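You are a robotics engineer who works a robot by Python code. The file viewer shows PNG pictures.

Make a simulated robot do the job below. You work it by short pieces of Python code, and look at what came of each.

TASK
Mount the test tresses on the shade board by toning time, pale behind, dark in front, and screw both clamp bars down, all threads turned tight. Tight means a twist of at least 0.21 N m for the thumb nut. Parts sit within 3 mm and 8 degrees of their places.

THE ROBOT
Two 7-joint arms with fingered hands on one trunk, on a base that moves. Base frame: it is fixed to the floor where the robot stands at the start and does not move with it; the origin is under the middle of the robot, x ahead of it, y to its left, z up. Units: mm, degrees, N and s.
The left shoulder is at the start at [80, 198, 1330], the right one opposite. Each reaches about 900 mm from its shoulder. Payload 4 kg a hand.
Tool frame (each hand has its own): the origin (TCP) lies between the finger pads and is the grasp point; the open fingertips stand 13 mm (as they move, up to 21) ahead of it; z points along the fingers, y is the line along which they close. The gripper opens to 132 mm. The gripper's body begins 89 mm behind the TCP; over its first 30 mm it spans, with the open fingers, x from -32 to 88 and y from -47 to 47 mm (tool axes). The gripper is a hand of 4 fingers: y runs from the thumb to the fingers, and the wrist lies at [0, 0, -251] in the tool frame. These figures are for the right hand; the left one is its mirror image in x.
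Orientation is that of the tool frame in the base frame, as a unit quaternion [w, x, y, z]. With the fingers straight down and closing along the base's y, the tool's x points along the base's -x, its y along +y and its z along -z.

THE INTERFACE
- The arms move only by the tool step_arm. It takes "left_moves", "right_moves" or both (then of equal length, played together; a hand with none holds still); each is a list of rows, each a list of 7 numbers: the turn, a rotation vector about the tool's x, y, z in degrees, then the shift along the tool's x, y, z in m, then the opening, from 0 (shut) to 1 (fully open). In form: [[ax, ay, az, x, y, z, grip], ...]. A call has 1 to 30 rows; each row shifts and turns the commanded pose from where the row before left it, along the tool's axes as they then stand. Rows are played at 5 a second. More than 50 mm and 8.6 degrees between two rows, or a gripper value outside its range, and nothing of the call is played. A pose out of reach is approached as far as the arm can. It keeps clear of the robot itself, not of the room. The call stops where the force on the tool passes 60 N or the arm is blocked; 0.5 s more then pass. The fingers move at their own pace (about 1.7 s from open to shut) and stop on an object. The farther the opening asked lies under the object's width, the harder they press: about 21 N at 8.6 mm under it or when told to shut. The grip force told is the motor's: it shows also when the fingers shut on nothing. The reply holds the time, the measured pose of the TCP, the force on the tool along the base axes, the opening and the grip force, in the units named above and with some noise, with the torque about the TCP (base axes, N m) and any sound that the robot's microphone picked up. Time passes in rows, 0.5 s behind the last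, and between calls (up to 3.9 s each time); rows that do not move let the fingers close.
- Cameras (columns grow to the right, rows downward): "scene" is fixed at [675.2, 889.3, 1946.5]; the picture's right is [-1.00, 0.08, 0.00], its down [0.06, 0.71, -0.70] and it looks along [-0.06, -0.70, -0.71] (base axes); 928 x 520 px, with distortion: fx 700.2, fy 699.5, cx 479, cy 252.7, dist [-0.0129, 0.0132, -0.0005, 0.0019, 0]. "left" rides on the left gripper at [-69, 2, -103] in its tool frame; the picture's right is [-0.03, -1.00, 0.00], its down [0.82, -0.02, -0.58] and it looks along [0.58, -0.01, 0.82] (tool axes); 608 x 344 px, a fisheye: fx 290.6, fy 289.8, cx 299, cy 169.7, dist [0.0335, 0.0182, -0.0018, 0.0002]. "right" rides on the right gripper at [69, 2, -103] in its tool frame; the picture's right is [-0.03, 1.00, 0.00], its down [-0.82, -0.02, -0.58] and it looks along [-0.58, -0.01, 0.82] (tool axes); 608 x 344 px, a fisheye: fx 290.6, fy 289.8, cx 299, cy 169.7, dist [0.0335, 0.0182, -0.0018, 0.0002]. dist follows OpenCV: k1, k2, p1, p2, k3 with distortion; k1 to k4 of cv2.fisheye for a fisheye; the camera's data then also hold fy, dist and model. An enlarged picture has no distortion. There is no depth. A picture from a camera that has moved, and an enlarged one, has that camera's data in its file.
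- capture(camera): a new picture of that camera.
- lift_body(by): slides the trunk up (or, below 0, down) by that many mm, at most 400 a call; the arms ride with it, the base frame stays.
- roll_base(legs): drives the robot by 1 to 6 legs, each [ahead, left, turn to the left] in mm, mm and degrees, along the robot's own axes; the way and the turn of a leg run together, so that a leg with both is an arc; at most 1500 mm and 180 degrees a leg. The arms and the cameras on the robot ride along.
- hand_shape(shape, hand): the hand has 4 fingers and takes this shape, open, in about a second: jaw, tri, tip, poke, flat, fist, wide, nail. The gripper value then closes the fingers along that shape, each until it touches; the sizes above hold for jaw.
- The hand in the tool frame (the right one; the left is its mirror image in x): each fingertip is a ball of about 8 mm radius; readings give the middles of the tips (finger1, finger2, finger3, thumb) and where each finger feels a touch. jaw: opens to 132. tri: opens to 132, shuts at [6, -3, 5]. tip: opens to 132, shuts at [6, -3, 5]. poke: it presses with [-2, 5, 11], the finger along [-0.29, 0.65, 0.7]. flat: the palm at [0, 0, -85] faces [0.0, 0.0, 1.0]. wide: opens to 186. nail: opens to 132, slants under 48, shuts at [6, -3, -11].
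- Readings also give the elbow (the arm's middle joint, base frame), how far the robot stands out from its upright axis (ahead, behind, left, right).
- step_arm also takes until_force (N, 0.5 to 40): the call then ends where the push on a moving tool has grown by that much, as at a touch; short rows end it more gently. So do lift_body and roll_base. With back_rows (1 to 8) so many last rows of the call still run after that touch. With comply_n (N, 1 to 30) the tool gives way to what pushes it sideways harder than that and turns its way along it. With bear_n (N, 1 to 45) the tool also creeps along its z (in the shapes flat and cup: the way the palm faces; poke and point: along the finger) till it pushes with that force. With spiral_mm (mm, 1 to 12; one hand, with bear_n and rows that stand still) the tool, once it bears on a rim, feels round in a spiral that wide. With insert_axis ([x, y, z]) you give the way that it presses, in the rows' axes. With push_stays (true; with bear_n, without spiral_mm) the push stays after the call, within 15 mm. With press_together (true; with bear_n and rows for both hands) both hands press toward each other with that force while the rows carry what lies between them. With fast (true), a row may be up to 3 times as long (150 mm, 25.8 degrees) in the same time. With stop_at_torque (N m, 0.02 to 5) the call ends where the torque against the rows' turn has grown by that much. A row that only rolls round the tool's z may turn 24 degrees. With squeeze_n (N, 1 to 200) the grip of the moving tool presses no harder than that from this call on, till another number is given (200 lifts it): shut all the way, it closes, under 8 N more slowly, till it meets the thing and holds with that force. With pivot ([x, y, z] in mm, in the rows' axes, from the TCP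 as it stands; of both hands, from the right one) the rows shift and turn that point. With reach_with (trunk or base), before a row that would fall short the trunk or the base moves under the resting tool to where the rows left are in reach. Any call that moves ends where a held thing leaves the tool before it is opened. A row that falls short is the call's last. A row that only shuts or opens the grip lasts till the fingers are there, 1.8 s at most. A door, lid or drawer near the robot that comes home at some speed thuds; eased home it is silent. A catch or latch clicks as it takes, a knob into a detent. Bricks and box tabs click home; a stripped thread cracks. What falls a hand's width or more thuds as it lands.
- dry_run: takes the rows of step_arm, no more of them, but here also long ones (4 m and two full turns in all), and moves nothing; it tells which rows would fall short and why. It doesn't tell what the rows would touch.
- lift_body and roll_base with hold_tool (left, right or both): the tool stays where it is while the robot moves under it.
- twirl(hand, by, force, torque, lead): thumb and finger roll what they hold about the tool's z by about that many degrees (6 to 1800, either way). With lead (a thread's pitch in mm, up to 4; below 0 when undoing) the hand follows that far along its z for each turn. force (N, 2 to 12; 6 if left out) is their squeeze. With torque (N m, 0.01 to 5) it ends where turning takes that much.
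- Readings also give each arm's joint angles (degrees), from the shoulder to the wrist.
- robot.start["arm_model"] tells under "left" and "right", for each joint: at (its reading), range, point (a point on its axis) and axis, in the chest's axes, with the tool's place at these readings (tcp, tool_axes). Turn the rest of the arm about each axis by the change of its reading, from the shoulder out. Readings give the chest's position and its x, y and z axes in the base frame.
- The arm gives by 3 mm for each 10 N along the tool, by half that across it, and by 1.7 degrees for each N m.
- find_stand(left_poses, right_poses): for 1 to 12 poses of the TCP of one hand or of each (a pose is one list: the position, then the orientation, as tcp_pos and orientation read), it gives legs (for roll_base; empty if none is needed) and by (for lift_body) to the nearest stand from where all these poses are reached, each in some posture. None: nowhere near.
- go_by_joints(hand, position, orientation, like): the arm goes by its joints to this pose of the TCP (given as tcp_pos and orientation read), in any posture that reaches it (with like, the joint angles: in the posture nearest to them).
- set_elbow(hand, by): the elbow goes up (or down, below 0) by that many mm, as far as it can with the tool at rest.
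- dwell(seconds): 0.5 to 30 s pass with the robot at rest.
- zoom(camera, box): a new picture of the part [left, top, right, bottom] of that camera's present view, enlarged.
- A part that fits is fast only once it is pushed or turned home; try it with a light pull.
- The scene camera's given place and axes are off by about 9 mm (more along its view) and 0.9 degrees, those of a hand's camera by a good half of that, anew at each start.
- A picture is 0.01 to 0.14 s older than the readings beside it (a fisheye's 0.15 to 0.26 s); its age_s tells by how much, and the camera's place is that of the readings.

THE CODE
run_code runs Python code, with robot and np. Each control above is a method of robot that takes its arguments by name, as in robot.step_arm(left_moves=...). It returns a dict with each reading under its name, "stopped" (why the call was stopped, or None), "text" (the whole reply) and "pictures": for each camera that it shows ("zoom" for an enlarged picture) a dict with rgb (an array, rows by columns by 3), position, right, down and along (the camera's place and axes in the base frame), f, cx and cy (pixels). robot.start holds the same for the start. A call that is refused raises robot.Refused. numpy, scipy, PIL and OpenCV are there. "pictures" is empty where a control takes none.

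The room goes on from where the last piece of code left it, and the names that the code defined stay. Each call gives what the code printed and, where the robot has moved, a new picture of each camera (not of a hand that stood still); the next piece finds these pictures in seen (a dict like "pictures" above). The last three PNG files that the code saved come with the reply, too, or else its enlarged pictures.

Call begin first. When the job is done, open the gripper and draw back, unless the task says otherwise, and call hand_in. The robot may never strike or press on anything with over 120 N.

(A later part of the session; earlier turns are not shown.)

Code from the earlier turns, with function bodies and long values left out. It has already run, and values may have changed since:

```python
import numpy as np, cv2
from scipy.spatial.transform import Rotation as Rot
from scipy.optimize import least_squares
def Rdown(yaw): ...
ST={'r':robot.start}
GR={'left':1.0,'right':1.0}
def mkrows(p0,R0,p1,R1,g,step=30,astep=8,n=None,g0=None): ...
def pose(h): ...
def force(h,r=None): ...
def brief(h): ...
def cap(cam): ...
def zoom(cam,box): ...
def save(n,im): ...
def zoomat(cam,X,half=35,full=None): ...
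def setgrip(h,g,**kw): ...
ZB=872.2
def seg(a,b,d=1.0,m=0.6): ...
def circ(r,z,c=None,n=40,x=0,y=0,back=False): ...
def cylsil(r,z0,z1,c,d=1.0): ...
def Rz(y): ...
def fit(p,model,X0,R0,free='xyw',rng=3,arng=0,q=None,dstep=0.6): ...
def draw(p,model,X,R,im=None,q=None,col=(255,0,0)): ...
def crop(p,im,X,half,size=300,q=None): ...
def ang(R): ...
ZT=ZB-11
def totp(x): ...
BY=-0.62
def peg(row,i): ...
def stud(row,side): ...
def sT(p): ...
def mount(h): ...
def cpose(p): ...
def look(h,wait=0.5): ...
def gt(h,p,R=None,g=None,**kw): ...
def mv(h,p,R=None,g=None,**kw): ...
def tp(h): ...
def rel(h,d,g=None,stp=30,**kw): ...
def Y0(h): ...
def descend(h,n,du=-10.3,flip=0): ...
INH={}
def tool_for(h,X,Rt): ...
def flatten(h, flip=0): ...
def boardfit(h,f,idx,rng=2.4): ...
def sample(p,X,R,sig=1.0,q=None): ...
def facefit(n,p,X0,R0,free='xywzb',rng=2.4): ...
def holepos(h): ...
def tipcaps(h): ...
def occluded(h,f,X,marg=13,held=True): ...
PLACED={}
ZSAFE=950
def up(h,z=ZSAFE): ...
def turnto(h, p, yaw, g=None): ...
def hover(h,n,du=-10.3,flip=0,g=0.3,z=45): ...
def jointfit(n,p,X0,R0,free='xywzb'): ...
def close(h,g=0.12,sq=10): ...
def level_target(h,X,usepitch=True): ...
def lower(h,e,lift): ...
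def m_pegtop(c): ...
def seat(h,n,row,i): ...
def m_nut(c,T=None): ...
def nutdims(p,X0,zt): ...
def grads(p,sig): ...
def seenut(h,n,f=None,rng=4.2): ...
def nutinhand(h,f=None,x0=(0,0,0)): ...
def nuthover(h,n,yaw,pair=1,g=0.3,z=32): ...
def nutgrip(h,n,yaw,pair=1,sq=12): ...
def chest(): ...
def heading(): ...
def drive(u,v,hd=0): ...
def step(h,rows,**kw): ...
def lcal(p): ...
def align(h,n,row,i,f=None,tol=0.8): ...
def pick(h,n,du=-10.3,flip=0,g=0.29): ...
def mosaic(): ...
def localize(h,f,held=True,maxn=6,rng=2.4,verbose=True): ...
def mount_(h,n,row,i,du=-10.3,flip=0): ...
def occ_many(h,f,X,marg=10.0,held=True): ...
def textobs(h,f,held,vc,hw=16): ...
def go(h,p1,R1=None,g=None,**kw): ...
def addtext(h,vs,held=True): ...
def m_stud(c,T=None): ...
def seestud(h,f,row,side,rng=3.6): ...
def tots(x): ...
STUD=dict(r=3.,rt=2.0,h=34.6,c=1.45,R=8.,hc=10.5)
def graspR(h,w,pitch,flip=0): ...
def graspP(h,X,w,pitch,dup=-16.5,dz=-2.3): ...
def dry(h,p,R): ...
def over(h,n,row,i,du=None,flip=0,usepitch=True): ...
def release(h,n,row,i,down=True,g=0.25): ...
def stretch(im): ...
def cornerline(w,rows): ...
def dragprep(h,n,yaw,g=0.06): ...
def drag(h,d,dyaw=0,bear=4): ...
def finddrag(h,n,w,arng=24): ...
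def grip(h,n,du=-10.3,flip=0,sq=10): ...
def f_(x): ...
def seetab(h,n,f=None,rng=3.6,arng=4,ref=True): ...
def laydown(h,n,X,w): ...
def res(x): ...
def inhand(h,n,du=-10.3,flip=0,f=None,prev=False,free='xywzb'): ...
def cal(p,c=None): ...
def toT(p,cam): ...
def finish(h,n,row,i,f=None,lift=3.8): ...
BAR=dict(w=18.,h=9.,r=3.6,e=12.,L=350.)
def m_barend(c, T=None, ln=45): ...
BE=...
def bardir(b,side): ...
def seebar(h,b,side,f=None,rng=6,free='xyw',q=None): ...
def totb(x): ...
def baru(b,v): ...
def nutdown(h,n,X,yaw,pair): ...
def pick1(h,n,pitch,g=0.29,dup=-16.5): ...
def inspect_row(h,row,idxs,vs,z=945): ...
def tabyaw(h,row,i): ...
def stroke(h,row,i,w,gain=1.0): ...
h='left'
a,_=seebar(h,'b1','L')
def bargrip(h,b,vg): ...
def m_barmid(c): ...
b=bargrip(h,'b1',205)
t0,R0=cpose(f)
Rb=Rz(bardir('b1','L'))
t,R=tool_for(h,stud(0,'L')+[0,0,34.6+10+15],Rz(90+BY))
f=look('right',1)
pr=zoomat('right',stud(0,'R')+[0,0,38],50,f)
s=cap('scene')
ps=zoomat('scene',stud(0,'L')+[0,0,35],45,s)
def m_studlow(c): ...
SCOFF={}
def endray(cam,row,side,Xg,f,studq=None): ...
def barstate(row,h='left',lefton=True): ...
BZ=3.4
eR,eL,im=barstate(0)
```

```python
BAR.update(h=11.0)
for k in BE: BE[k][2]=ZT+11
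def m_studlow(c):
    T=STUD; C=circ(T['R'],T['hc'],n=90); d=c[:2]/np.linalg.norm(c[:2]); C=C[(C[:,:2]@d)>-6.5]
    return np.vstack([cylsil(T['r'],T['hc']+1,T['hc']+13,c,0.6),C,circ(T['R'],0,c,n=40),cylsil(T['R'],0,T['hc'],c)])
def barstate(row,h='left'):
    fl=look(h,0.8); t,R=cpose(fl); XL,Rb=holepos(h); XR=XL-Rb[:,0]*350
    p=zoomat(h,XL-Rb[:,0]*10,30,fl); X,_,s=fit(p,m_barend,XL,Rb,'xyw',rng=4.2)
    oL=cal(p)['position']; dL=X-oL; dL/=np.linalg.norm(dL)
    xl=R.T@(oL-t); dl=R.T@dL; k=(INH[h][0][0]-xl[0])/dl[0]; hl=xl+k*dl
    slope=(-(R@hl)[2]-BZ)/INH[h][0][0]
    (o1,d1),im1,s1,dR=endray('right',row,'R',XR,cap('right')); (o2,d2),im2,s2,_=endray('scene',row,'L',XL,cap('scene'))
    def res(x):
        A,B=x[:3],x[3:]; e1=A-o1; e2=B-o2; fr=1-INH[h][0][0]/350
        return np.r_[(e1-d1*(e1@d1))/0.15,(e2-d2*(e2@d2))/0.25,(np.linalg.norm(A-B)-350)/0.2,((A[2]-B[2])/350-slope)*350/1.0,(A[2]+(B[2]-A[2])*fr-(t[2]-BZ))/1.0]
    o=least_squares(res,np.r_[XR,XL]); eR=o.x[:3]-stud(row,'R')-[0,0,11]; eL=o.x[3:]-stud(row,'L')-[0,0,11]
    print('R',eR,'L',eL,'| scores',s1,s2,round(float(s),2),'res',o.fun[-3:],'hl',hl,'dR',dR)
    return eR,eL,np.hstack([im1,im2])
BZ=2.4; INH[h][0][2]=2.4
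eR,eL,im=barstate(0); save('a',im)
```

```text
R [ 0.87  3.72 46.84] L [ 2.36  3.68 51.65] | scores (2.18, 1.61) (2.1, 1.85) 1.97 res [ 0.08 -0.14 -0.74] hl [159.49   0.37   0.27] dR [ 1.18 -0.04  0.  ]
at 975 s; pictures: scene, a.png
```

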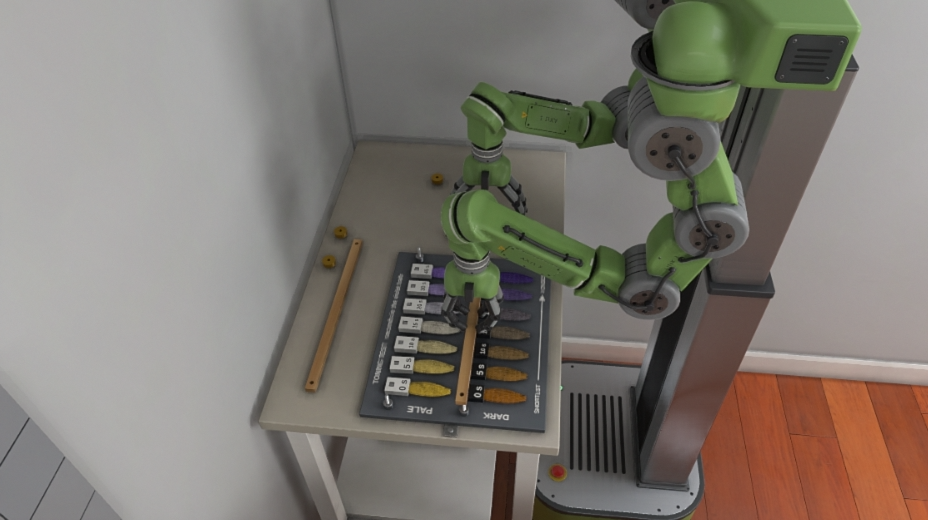

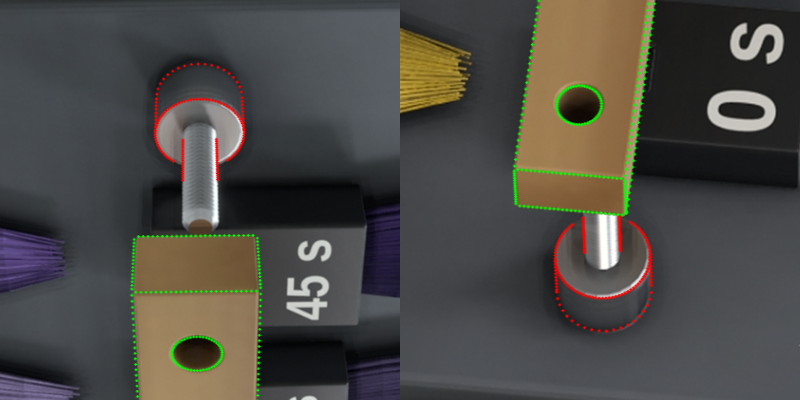

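```python
def barmove(eR,eL,dz=0,gain=1.0,h='left',level=0,**kw):
    fr=1-INH[h][0][0]/350; du=eR[0]+(eL[0]-eR[0])*fr; dv=(eR[1]+eL[1])/2; dw=np.degrees((eL[0]-eR[0])/350)
    p,R=pose(h); R1=Rot.from_rotvec([-level*(eL[2]-eR[2])/350,0,np.radians(dw*gain)]).as_matrix()@R
    return step(h,mkrows(p,R,p+[-du*gain,-dv*gain,dz],R1,GR[h],kw.pop('stp',4)),**kw)
barmove(eR,eL,dz=-(eR[2]-34.6-3.5))
eR,eL,im=barstate(0)
r1=endray('right',0,'R',stud(0,'R')+eR+[0,0,11],cap('right'))
gt('right',[580,-50,ZSAFE+5],Rdown(40)); gt('right',[560,-20,ZSAFE+5],Rdown(5),g=0.9)
f=look('right',1); r2=endray('right',0,'R',stud(0,'R')+eR+[0,0,11],f)
A_=np.zeros((3,3));b_=np.zeros(3)
for (o,d) in (r1[0],r2[0]): M=np.eye(3)-np.outer(d,d); A_+=M; b_+=M@o
X=np.linalg.solve(A_,b_); print('triangulated R',X-stud(0,'R')-[0,0,11],[np.linalg.norm(np.cross(X-o,d)).round(2) for o,d in (r1[0],r2[0])],r2[2:])
save('a',np.hstack([im,r2[1]]))
```

```text
R [ 1.3  -0.49 38.18] L [-0.65 -0.48 42.36] | scores (2.17, 2.1) (2.05, 1.96) 1.87 res [ 0.09 -0.13 -0.78] hl [159.49   0.36   0.89] dR [ 1.24 -0.04  0.  ]
triangulated R [ 1.3  -0.55 37.81] [np.float64(0.02), np.float64(0.02)] ((2.25, 1.77), array([ 0.66, -1.51,  0.  ]))
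at 981 s; pictures: scene, right, left, a.png
```

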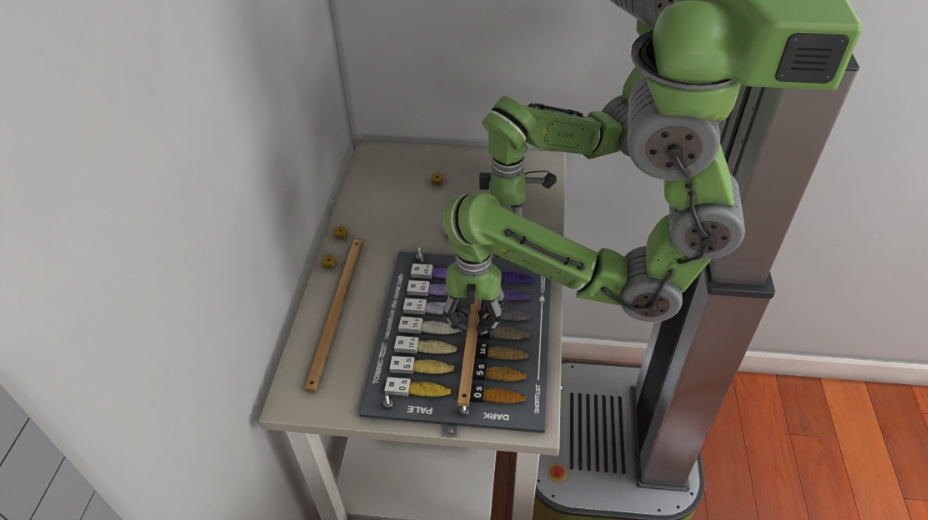

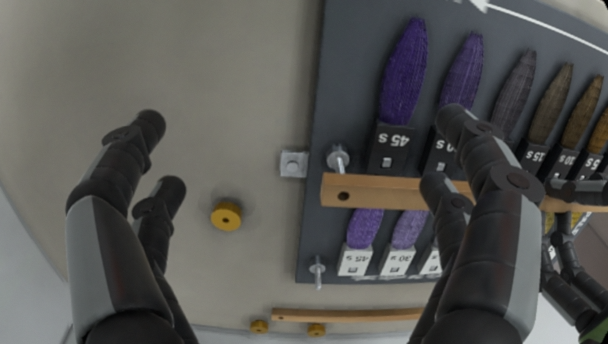

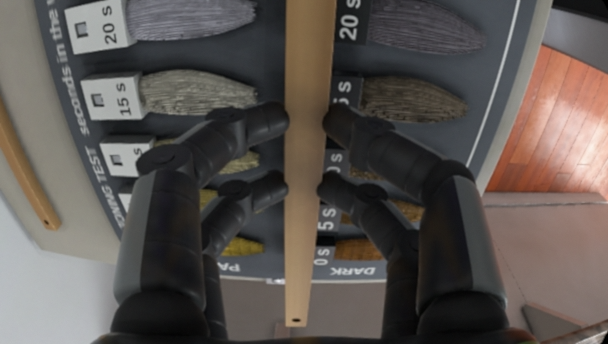

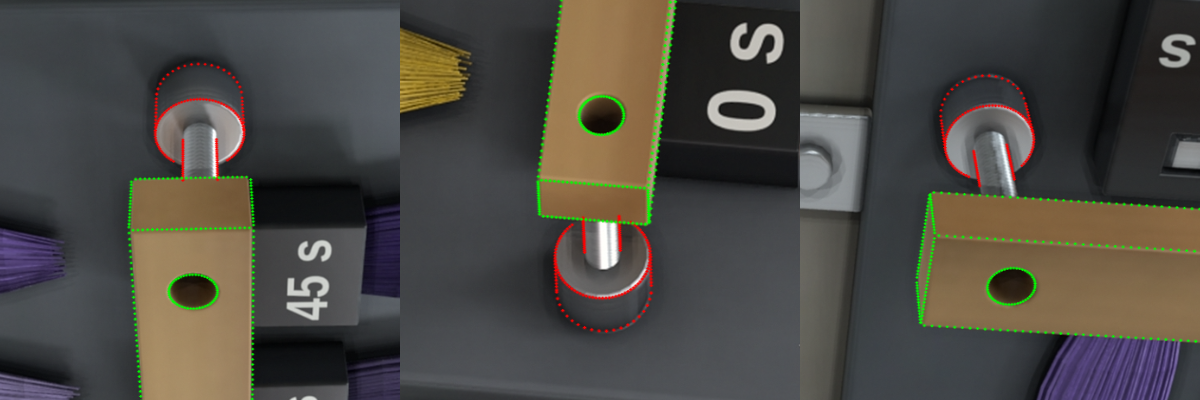

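```python
gt('right',[580,-55,ZSAFE+5],Rdown(45),g=1.0); gt('right',[602,-65,ZSAFE+5],Rdown(90)); look('right',1)
for k in range(6):
    eR,eL,im=barstate(0)
    if np.hypot(*eR[:2])<0.75 and abs(eL[0])<1.0: break
    barmove(eR,eL,gain=0.6)
else: raise RuntimeError('not aligned')
r=rel(h,[0,0,-(eR[2]-34.6+2.5)],stp=0.8,until_force=2.0,verbose=True)
eR,eL,im=barstate(0); save('a',im); brief(h)
```

```text
R [ 1.32 -0.52 38.11] L [-0.65 -0.51 42.35] | scores (2.15, 2.05) (2.05, 1.96) 1.91 res [ 0.1  -0.13 -0.81] hl [159.49   0.35   0.86] dR [0.78 0.26 0.  ]
R [-0.47  0.12 37.94] L [ 0.53  0.07 43.63] | scores (2.23, 2.05) (2.07, 1.94) 1.93 res [ 0.06 -0.08 -0.5 ] hl [159.49   0.36   0.18] dR [0.79 0.28 0.  ]
left p [602.61 200.48 921.6 ] yaw -90.7 z [0.005, 0.003, -1.0] F [ 0.5 -0.1 -1.3] T [ 0.04  0.02 -0.01] gap 14.7 gf 16.3 stop None
   > left_touch: [[-17.6, 10.3, 4.0], [17.9, 10.3, 4.5], [18.5, -7.7, 2.9], [-17.5, -7.7, 5.3]]
R [-0.02 -0.18 33.17] L [ 1.1  -0.21 36.95] | scores (1.85, 2.2) (1.67, 2.02) 1.89 res [ 0.03 -0.03 -0.21] hl [159.49   0.66   1.28] dR [0.81 0.28 0.  ]
left p [602.71 200.49 921.9 ] yaw -90.6 z [0.008, 0.004, -1.0] F [-0.5 -0.3 -0.2] T [ 0.   -0.01  0.01] gap 14.7 gf 16.3 stop None
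at 990 s; pictures: scene, right, left, a.png
```

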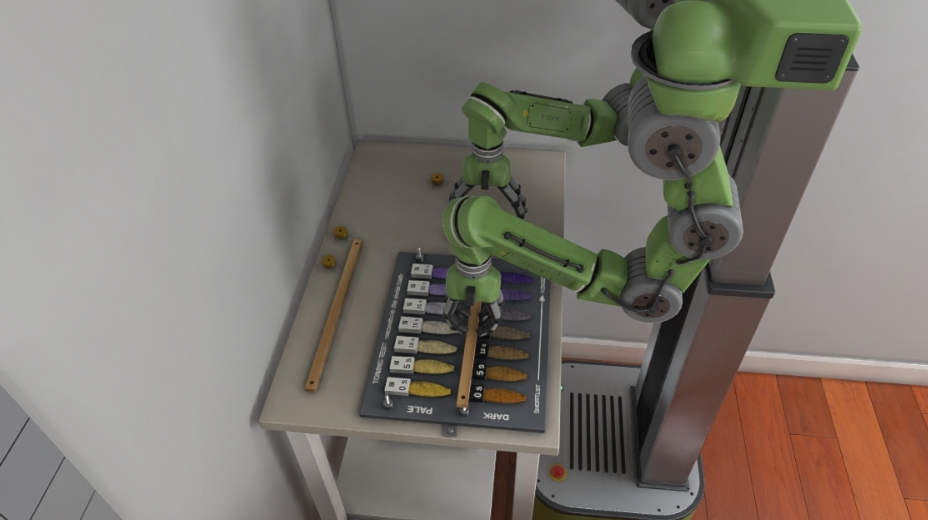

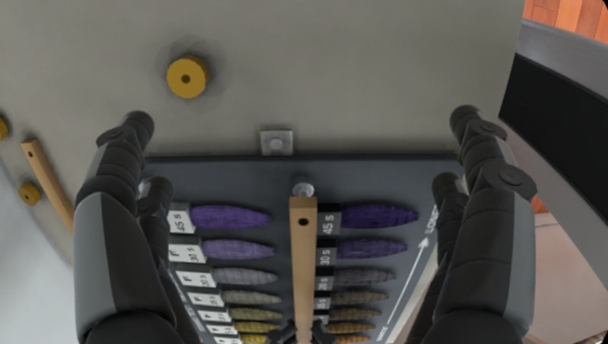

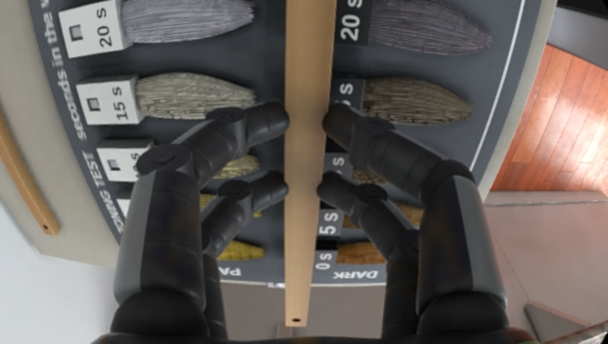

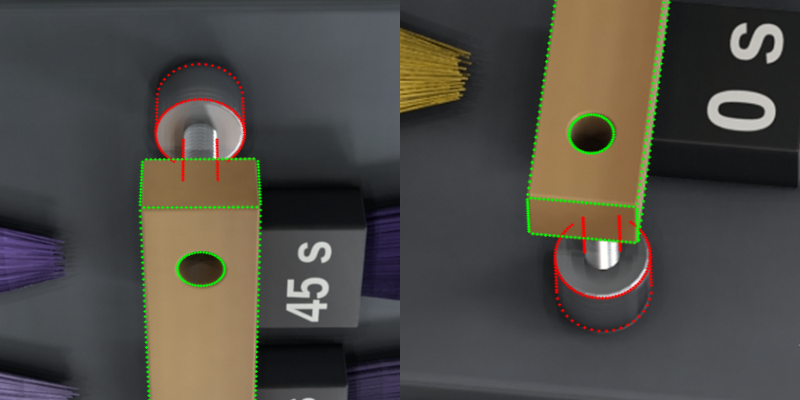

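```python
barmove(eR,eL,dz=-0.5,gain=0.7)
eR,eL,im=barstate(0)
if abs(eL[0])<1.3:
    r=rel(h,[0,0,-7],stp=0.8,until_force=2.0,verbose=True)
    SAVE_D={}
    fl=look(h); pr=zoomat('right',stud(0,'R')+[0,0,30],35); ps=zoomat('scene',stud(0,'L')+[0,0,30],35)
    save('a',np.hstack([cv2.resize(pr['rgb'],(450,450)),ps['rgb'][34:484,239:689]])); brief(h)
```

```text
R [-0.19 -0.11 32.73] L [ 0.95 -0.11 36.49] | scores (1.78, 2.05) (1.62, 2.04) 1.88 res [ 0.15 -0.2  -1.26] hl [159.49   0.32   1.36] dR [0.81 0.27 0.  ]
left p [602.65 199.16 911.9 ] yaw -90.3 z [0.005, 0.003, -1.0] F [-1.   0.8 -0.5] T [-0.02  0.06 -0.01] gap 14.7 gf 16.6 stop None
   > left_touch: [[-18.2, 10.7, 4.1], [17.8, 9.8, 4.1], [18.5, -8.4, 3.4], [-18.9, -8.4, 4.9]]
left p [601.74 199.1  912.3 ] yaw -90.3 z [0.005, 0.003, -1.0] F [ 0.7  0.4 -0.4] T [ 0.03 -0.01 -0.06] gap 14.7 gf 15.6 stop None
at 994 s; pictures: scene, left, a.png
```

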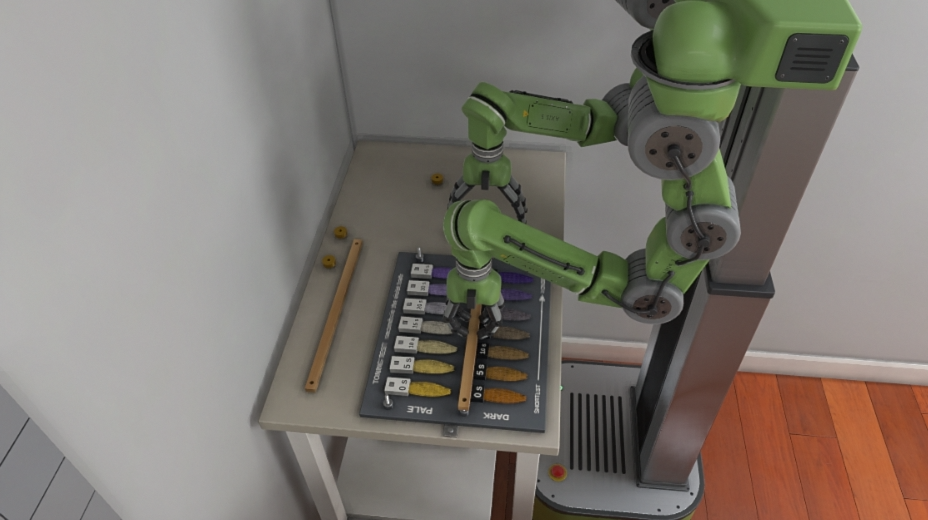

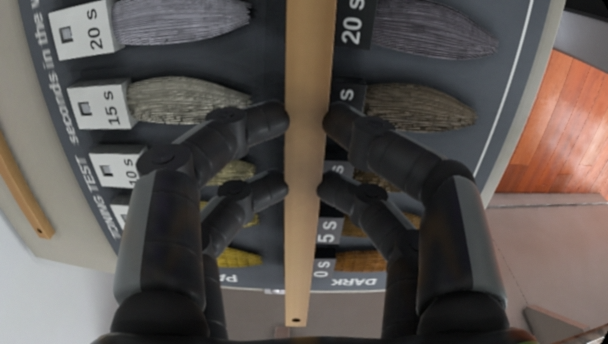

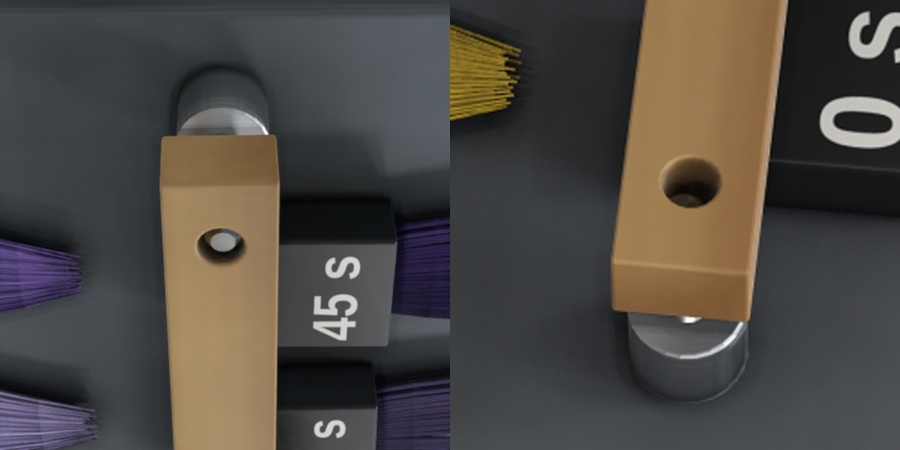

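```python
p,R=pose(h); R1=Rot.from_rotvec([np.radians(-0.5),0,0]).as_matrix()@R
r=step(h,mkrows(p,R,p+[0,0,-9],R1,GR[h],1.0),until_force=4); brief(h)
if not r['stopped']: r=rel(h,[0,0,-9],stp=0.8,until_force=3,verbose=True)
look(h); print(tp(h)[2]-ZB)
pr=zoomat('right',stud(0,'R')+[0,0,25],35); ps=zoomat('scene',stud(0,'L')+[0,0,25],35)
save('a',np.hstack([cv2.resize(pr['rgb'],(450,450)),ps['rgb'][34:484,239:689]]))
```

```text
left p [603.74 200.99 903.5 ] yaw -90.2 z [0.005, -0.004, -1.0] F [-0.3  0.  -0.1] T [-0.    0.01 -0.01] gap 14.7 gf 15.8 stop None
left p [603.02 201.57 897.5 ] yaw -90.1 z [0.005, -0.007, -1.0] F [-0.1  0.6 -1.1] T [ 0.03 -0.04 -0.02] gap 14.7 gf 16.5 stop stopped in row 12 (left hand): the force on the tool changed by as much as was asked; the commanded pose now lies on the row's line, as far along as the tool got
   > left_touch: [[-18.4, 10.5, 4.6], [17.7, 10.2, 3.8], [17.8, -8.2, 4.0], [-18.3, -7.9, 5.1]]
   > stopped in row 12 (left hand): the force on the tool changed by as much as was asked; the commanded pose now lies on the row's line, as far along as the tool got
26.134763963953105
at 999 s; pictures: scene, left, a.png
```

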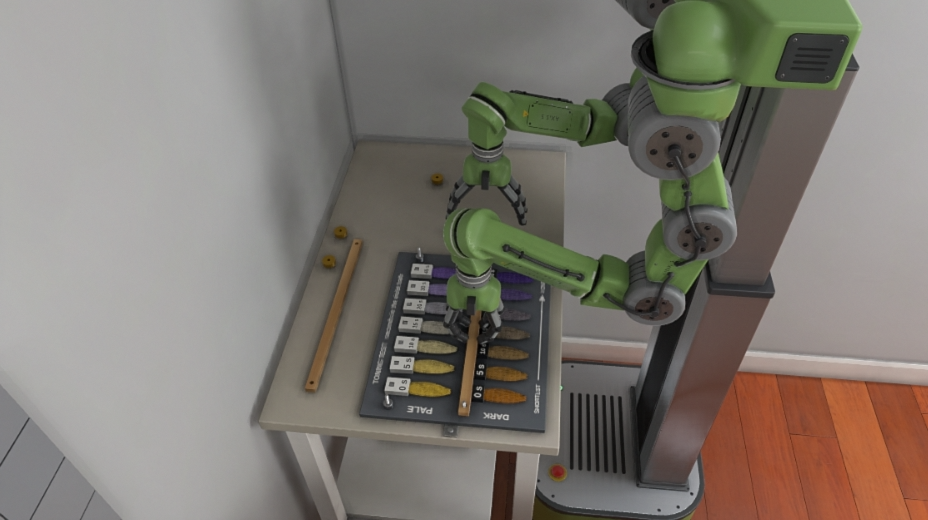

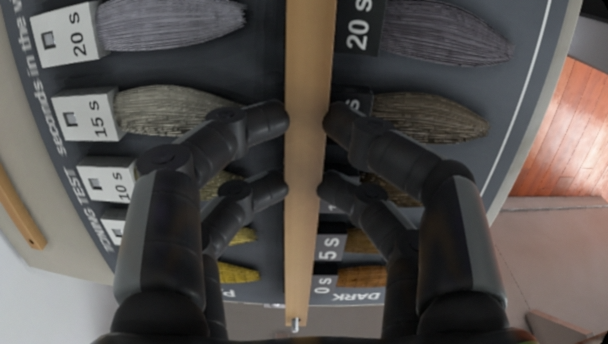

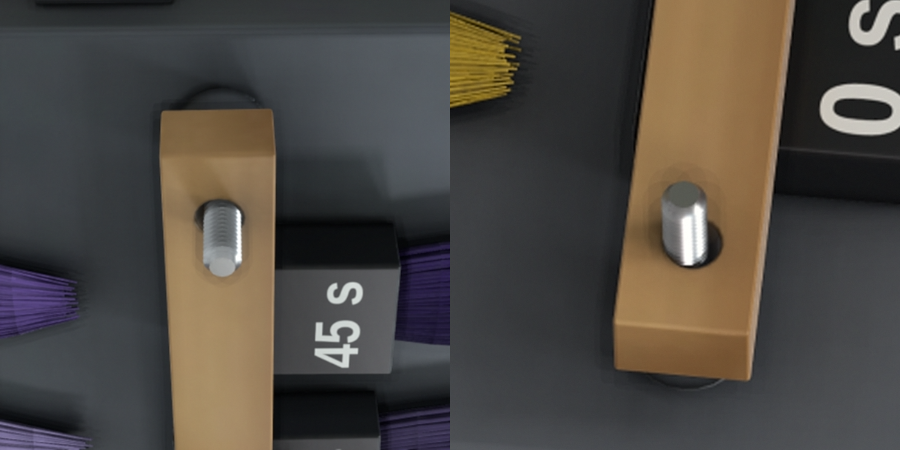

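```python
def barrelease(h,row):
    rel(h,[0,0,0.6]); step(h,[[0,0,0,0,0,0,0.2]]*4); rel(h,[0,0,12],stp=4,g=0.23); rel(h,[0,0,40])
    for i in range(7): PLACED[(row,i)]='covered'
barrelease(h,0)
pr=zoomat('right',stud(0,'R')+[0,0,25],35); ps=zoomat('scene',stud(0,'L')+[0,0,25],35)
X,R,s=fit(pr,m_barend,stud(0,'R')+[0.8,0.3,22],Rz(BY-90),'xyw',rng=2.4); print('R end',X-stud(0,'R')-[0.8,0.3,0],s)
X,R,s=fit(ps,m_barend,stud(0,'L')+SCOFF[('scene',0,'L')]+[0,0,22],Rz(BY+90),'xyw',rng=2.4); print('L end',X-stud(0,'L')-SCOFF[('scene',0,'L')],s)
gt('right',[700,-140,ZSAFE+10],Rdown(90))
gt(h,[800,250,ZSAFE],Rdown(269),g=0.45); gt(h,[878,290,925],Rdown(269)); a,_=seebar(h,'b2','L')
BE[('b2','R')]=BE[('b2','L')]-350*Rz(88.9)[:,0]
def bargrip(h,b,vg):
    w=bardir(b,'L'); R=Rdown(w+180)
    gt(h,[baru(b,vg),vg,925],R,g=0.22); setgrip(h,0.22); gt(h,[baru(b,vg),vg,ZT+36],R); f=look(h)
    X0=np.array([baru(b,vg),vg,ZT+11]); p=zoomat(h,X0,36,f); p['chan']='y'
    X,Rr,s=fit(p,m_barmid,X0,Rz(w),'xw',rng=3); print('mid',X-X0,ang(Rr),s)
    R=Rdown(ang(Rr)+180); gt(h,[X[0],vg,ZT+20],R,stp=10)
    step(h,mkrows(*pose(h),pose(h)[0]+[0,0,-10],pose(h)[1],GR[h],1.5),until_force=2.5); rel(h,[0,0,-0.5]); print(tp(h),force(h))
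    return cv2.resize(zoom(h,[210,70,400,260])['rgb'],(400,400))
b=bargrip(h,'b2',160); save('a',np.hstack([a,b]))
```

```text
R end [ 0.21  0.49 22.  ] 2.0809156503049118
L end [-0.37 -0.19 22.  ] 2.0194693049323553
b2 L [883.27 323.27 872.2 ] 88.78 s=1.90
mid [-0.16  3.    0.  ] 88.82821185588838 1.377620957128093
[879.7  159.51 875.61] [-0.07  0.39  2.3 ]
at 1015 s; pictures: scene, right, left, a.png
```

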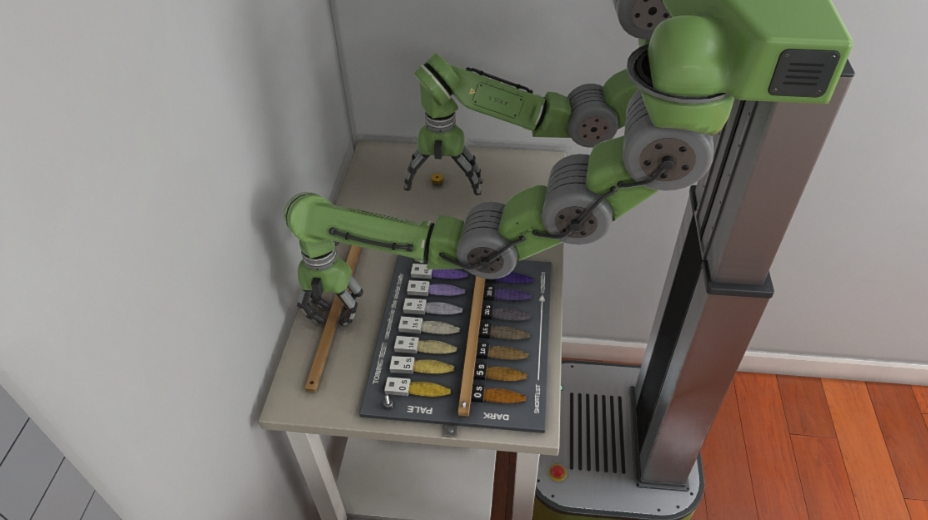

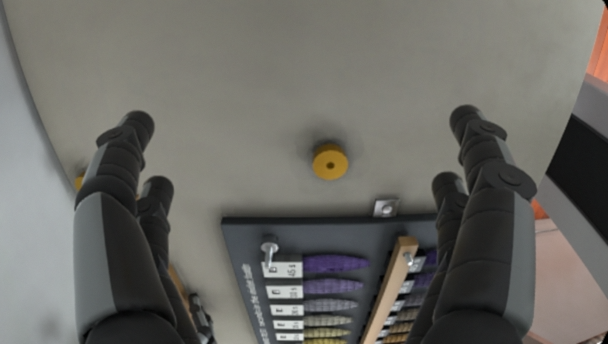

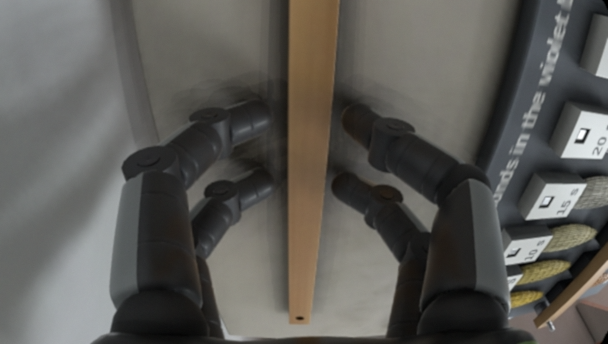

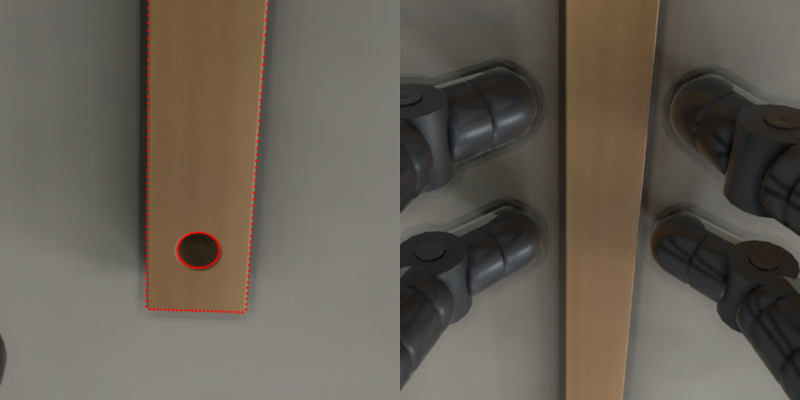

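```python
f=look(h); t0,R0=cpose(f); close(h,g=0.03,sq=16)
Rb=Rz(bardir('b2','L')); INH[h]=(R0.T@(BE[('b2','L')]-t0),R0.T@Rb); print(INH[h][0]); INH[h][0][2]=BZ=2.6
rel(h,[0,0,12],stp=4); rel(h,[0,0,65],stp=12); brief(h)
t,R=tool_for(h,stud(1,'L')+[0,0,34.6+11+14],Rz(90+BY))
gt(h,[t[0],t[1],950],R,stp=15); gt(h,t,R,stp=8)
gt('right',[734,-66,ZSAFE+5],Rdown(90)); look('right',1)
SCOFF[('scene',1,'L')]=SCOFF[('scene',0,'L')]
eR,eL,im=barstate(1); save('a',im)
```

```text
closed 13.0 8.4 [[-18.3, 12.6, 10.2], [18.4, 9.7, 5.1], [19.1, -9.2, 5.8], [-18.2, -13.7, 10.9]]
[162.38  -1.46   2.94]
left p [879.27 163.82 950.2 ] yaw -91.6 z [0.0, 0.0, -1.0] F [ 0.1  0.4 -0.5] T [-0.    0.01  0.  ] gap 14.2 gf 16.4 stop None
R [ 2.3  -2.4  50.08] L [ 0.94 -2.42 43.85] | scores (2.21, 1.75) (2.16, 1.55) 1.73 res [ 0.12 -0.2  -1.05] hl [162.38  -1.13   4.13] dR [1.55 0.04 0.  ]
at 1025 s; pictures: scene, right, left, a.png
```

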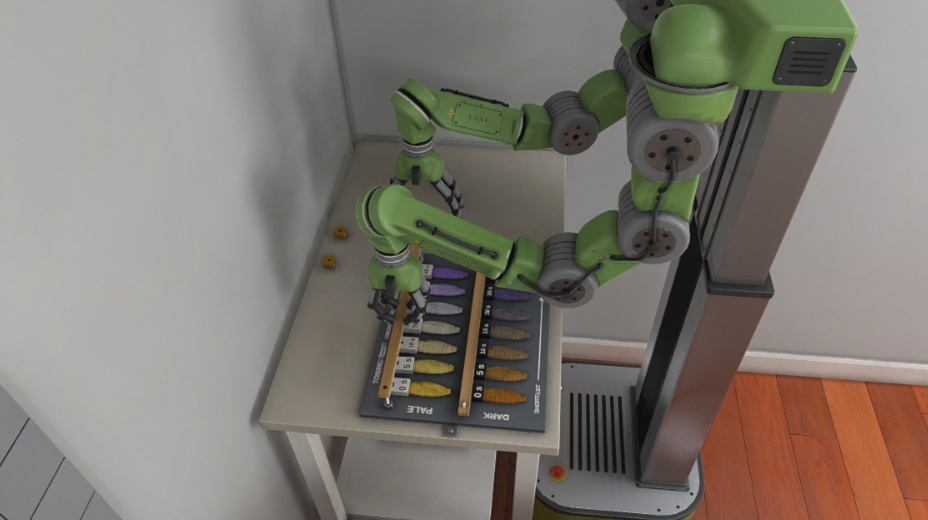

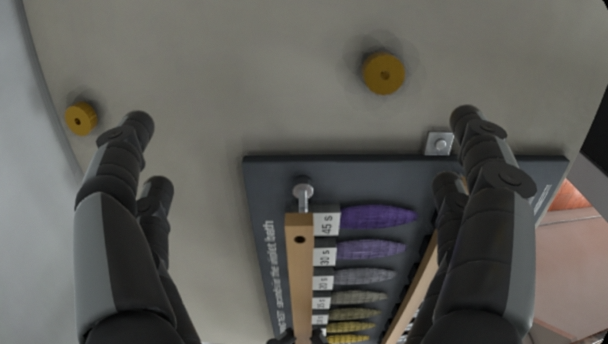

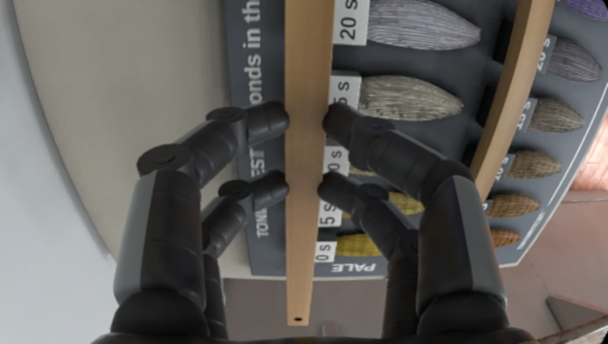

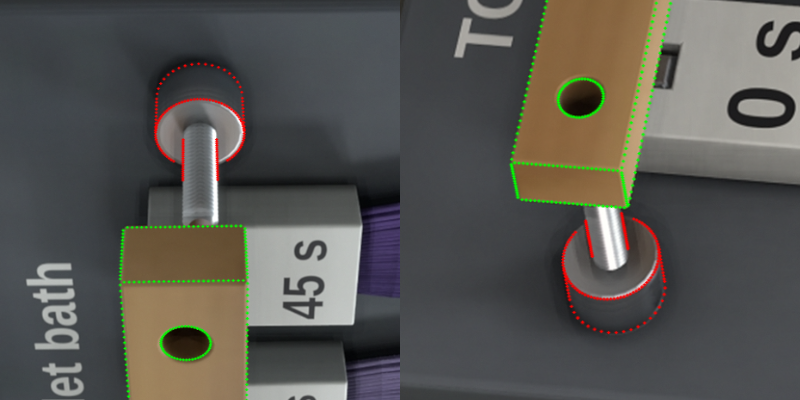

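```python
barmove(eR,eL,dz=-6.5,level=1.5)
eR,eL,im=barstate(1)
r1=endray('right',1,'R',stud(1,'R')+eR+[0,0,11],cap('right'))
gt('right',[712,-52,ZSAFE+5],Rdown(40)); gt('right',[692,-24,ZSAFE+5],Rdown(5),g=0.9)
f=look('right',1); r2=endray('right',1,'R',stud(1,'R')+eR+[0,0,11],f)
A_=np.zeros((3,3));b_=np.zeros(3)
for (o,d) in (r1[0],r2[0]): M=np.eye(3)-np.outer(d,d); A_+=M; b_+=M@o
X=np.linalg.solve(A_,b_); tR=X-stud(1,'R')-[0,0,11]; print('triangulated R',tR,[np.linalg.norm(np.cross(X-o,d)).round(2) for o,d in (r1[0],r2[0])],r2[2:])
gt('right',[712,-57,ZSAFE+5],Rdown(45),g=1.0); gt('right',[734,-66,ZSAFE+5],Rdown(90)); look('right',1)
save('a',np.hstack([im,r2[1]]))
```

```text
R [-0.84  0.76 37.82] L [ 0.66  0.71 43.19] | scores (2.24, 2.03) (2.05, 1.62) 1.81 res [ 0.09 -0.13 -0.79] hl [162.38  -0.84   2.45] dR [1.56 0.06 0.  ]
triangulated R [-0.83  1.4  37.16] [np.float64(0.02), np.float64(0.02)] ((2.22, 1.41), array([0.47, 0.67, 0.  ]))
at 1035 s; pictures: scene, left, a.png
```

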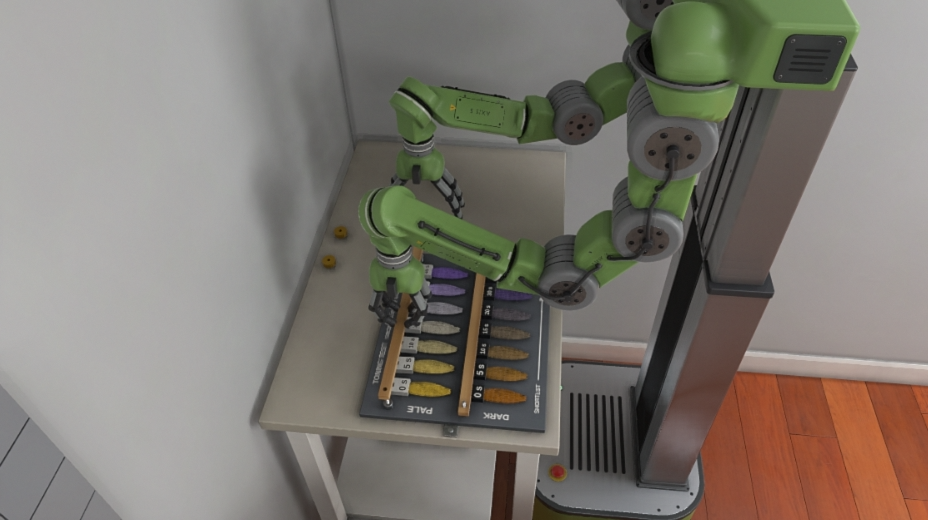

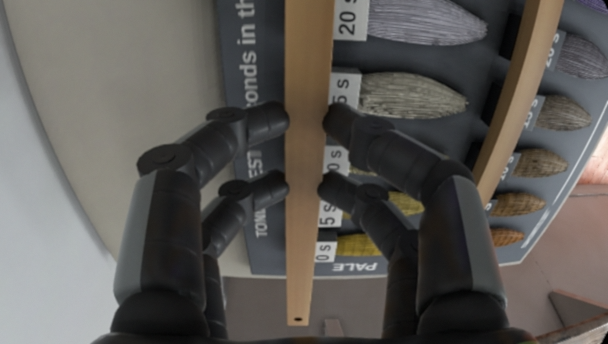

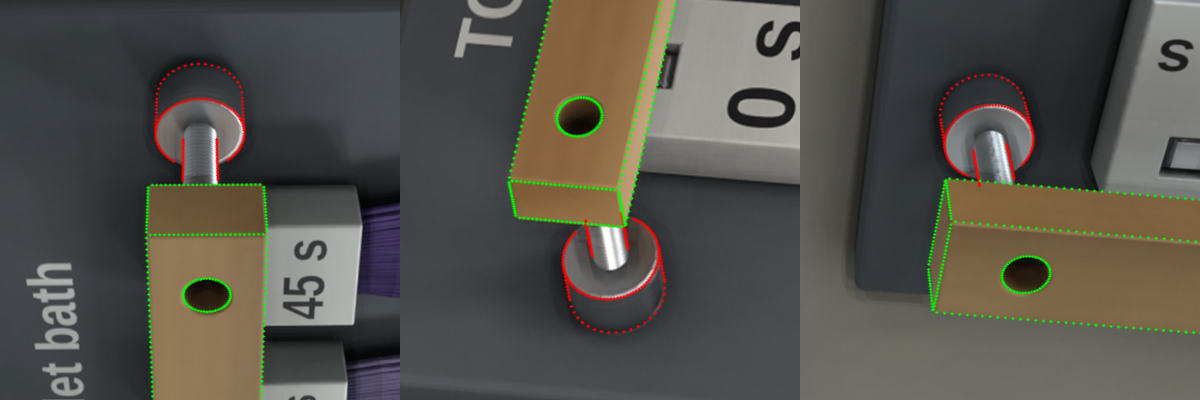

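```python
bias=np.array([0,0.55,-0.5])
for k in range(6):
    eR,eL,im=barstate(1); eR=eR+bias; eL=eL+bias*[1,1,-1]
    if np.hypot(*eR[:2])<0.75 and abs(eL[0])<1.0: break
    barmove(eR,eL,gain=0.6)
else: raise RuntimeError('not aligned')
r=rel(h,[0,0,-(eR[2]-34.6+2.5)],stp=0.8,until_force=2.0,verbose=True)
eR,eL,im=barstate(1)
if abs(eL[0])>0.8: barmove(eR*[1,0,1],eL*[1,0,1],gain=0.6); eR,eL,im=barstate(1)
if abs(eL[0])<1.2 and eR[2]<34.2:
    r=rel(h,[0,0,-8],stp=0.8,until_force=2.0,verbose=True)
pr=zoomat('right',stud(1,'R')+[0,0,30],35); ps=zoomat('scene',stud(1,'L')+[0,0,30],35)
save('a',np.hstack([cv2.resize(pr['rgb'],(450,450)),ps['rgb'][34:484,239:689]])); brief(h)
```

```text
R [-0.92  0.84 37.91] L [ 0.57  0.8  43.35] | scores (2.25, 2.04) (2.04, 1.62) 1.83 res [ 0.1  -0.14 -0.86] hl [162.38  -0.81   2.43] dR [ 1.52 -0.28  0.  ]
R [-0.78 -0.37 38.21] L [ 0.85 -0.42 42.79] | scores (2.24, 2.04) (2.1, 1.61) 1.8 res [ 0.03 -0.04 -0.22] hl [162.38  -1.17   2.78] dR [ 1.52 -0.3   0.  ]
R [ 0.82 -0.25 38.42] L [-0.6  -0.23 43.13] | scores (2.25, 2.0) (2.05, 1.61) 1.7 res [ 0.18 -0.24 -1.53] hl [162.38  -0.61   3.02] dR [ 1.52 -0.3   0.  ]
R [ 0.8  -0.25 38.41] L [-0.6  -0.23 43.15] | scores (2.25, 1.99) (2.04, 1.61) 1.71 res [ 0.18 -0.24 -1.53] hl [162.38  -0.58   3.01] dR [ 1.52 -0.3   0.  ]
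R [-0.75 -0.44 38.71] L [ 0.94 -0.46 42.62] | scores (2.25, 2.04) (2.1, 1.6) 1.82 res [ 0.13 -0.17 -1.07] hl [162.38  -1.     3.36] dR [ 1.52 -0.28  0.  ]
R [-0.76 -0.45 38.73] L [ 0.95 -0.47 42.63] | scores (2.25, 2.03) (2.1, 1.6) 1.82 res [ 0.13 -0.17 -1.06] hl [162.38  -1.     3.37] dR [ 1.53 -0.29  0.  ]
Traceback (most recent call last):
  File "code108", line 7, in <module>
    else: raise RuntimeError('not aligned')
          ^^^^^^^^^^^^^^^^^^^^^^^^^^^^^^^^^
RuntimeError: not aligned
at 1042 s; pictures: scene, 2123_zoom.png, 2125_zoom.png, 2127_zoom.png
```

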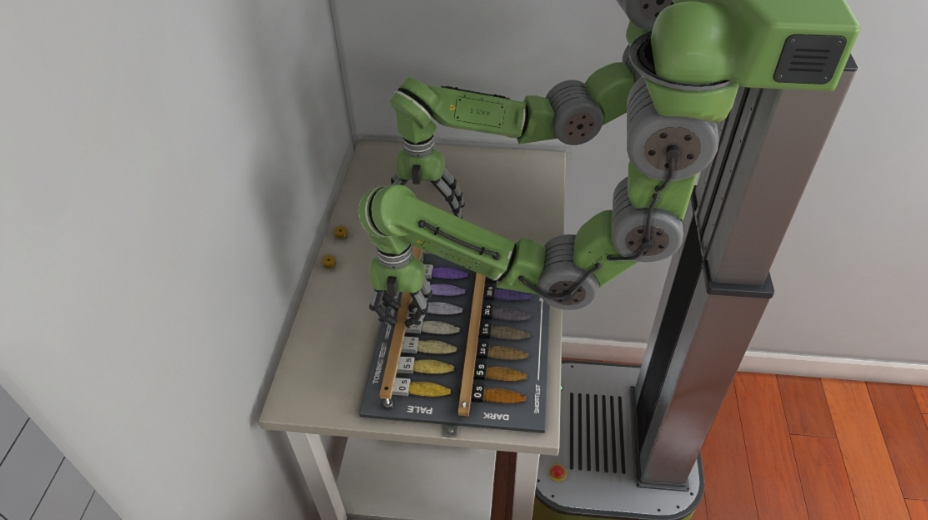

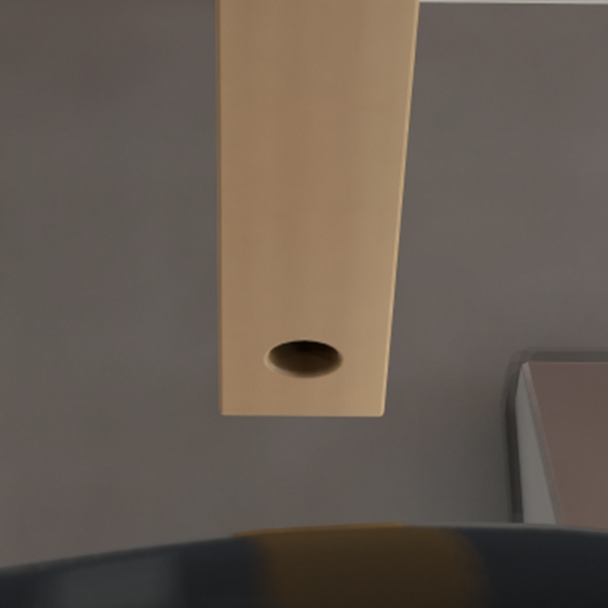

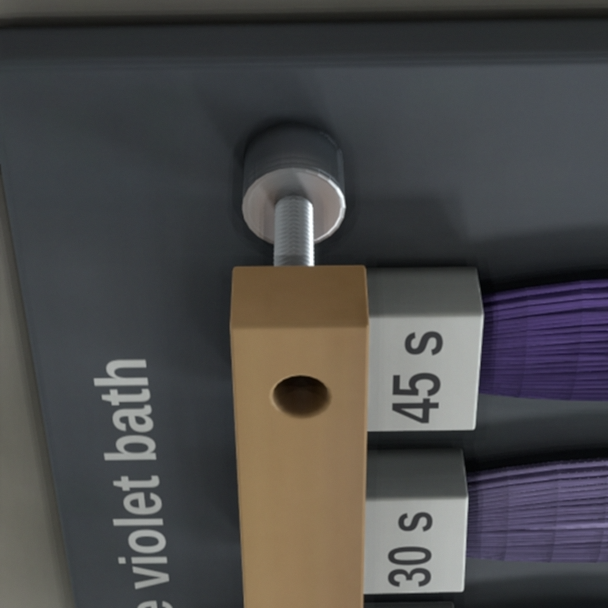

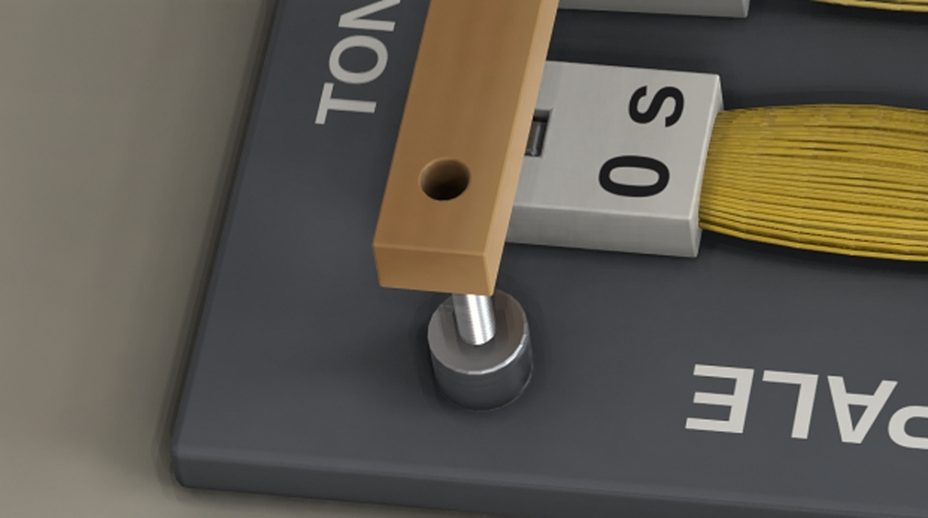

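```python
eR,eL,im=barstate(1); eR=eR+bias
if abs(eR[0])<1.1 and abs(eR[1])<1.0:
    r=rel(h,[0,0,-(eR[2]-34.6+2.2)],stp=0.8,until_force=2.0,verbose=True)
    eR,eL,im=barstate(1)
    if abs(eL[0])>1.2: barmove(eR*[1,0,1],eL*[1,0,1],gain=0.6); eR,eL,im=barstate(1)
    if abs(eL[0])<1.3 and eR[2]<34.6:
        r=rel(h,[0,0,-8],stp=0.8,until_force=2.0,verbose=True)
pr=zoomat('right',stud(1,'R')+[0,0,30],35); ps=zoomat('scene',stud(1,'L')+[0,0,30],35)
save('a',np.hstack([cv2.resize(pr['rgb'],(450,450)),ps['rgb'][34:484,239:689]])); brief(h)
```

```text
R [-0.01 -0.97 38.35] L [-1.53 -0.97 43.44] | scores (2.22, 2.02) (2.11, 1.6) 1.81 res [ 0.08 -0.11 -0.69] hl [162.38  -0.96   2.74] dR [ 1.53 -0.34  0.  ]
left p [734.34 197.91 921.9 ] yaw -90.7 z [-0.006, 0.015, -1.0] F [ 0.4  0.8 -0.7] T [0.02 0.   0.  ] gap 14.2 gf 15.7 stop None
   > left_touch: [[-17.8, 9.3, 5.2], [17.8, 9.0, 3.3], [18.2, -8.9, 3.8], [-17.8, -8.7, 5.1]]
R [ 0.06 -0.46 32.62] L [-1.41 -0.46 37.29] | scores (1.85, 1.99) (1.72, 1.68) 1.78 res [ 0.08 -0.1  -0.64] hl [162.38  -0.67   2.93] dR [ 1.51 -0.38  0.  ]
R [ 0.02 -0.48 32.57] L [-1.4  -0.48 37.27] | scores (1.82, 1.97) (1.73, 1.68) 1.78 res [ 0.08 -0.1  -0.68] hl [162.38  -0.66   2.92] dR [ 1.52 -0.38  0.  ]
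left p [734.14 197.88 921.8 ] yaw -90.7 z [-0.006, 0.015, -1.0] F [-0.5 -0.2 -0.7] T [ 0.01 -0.01  0.  ] gap 14.2 gf 15.9 stop None
at 1046 s; pictures: scene, left, a.png
```

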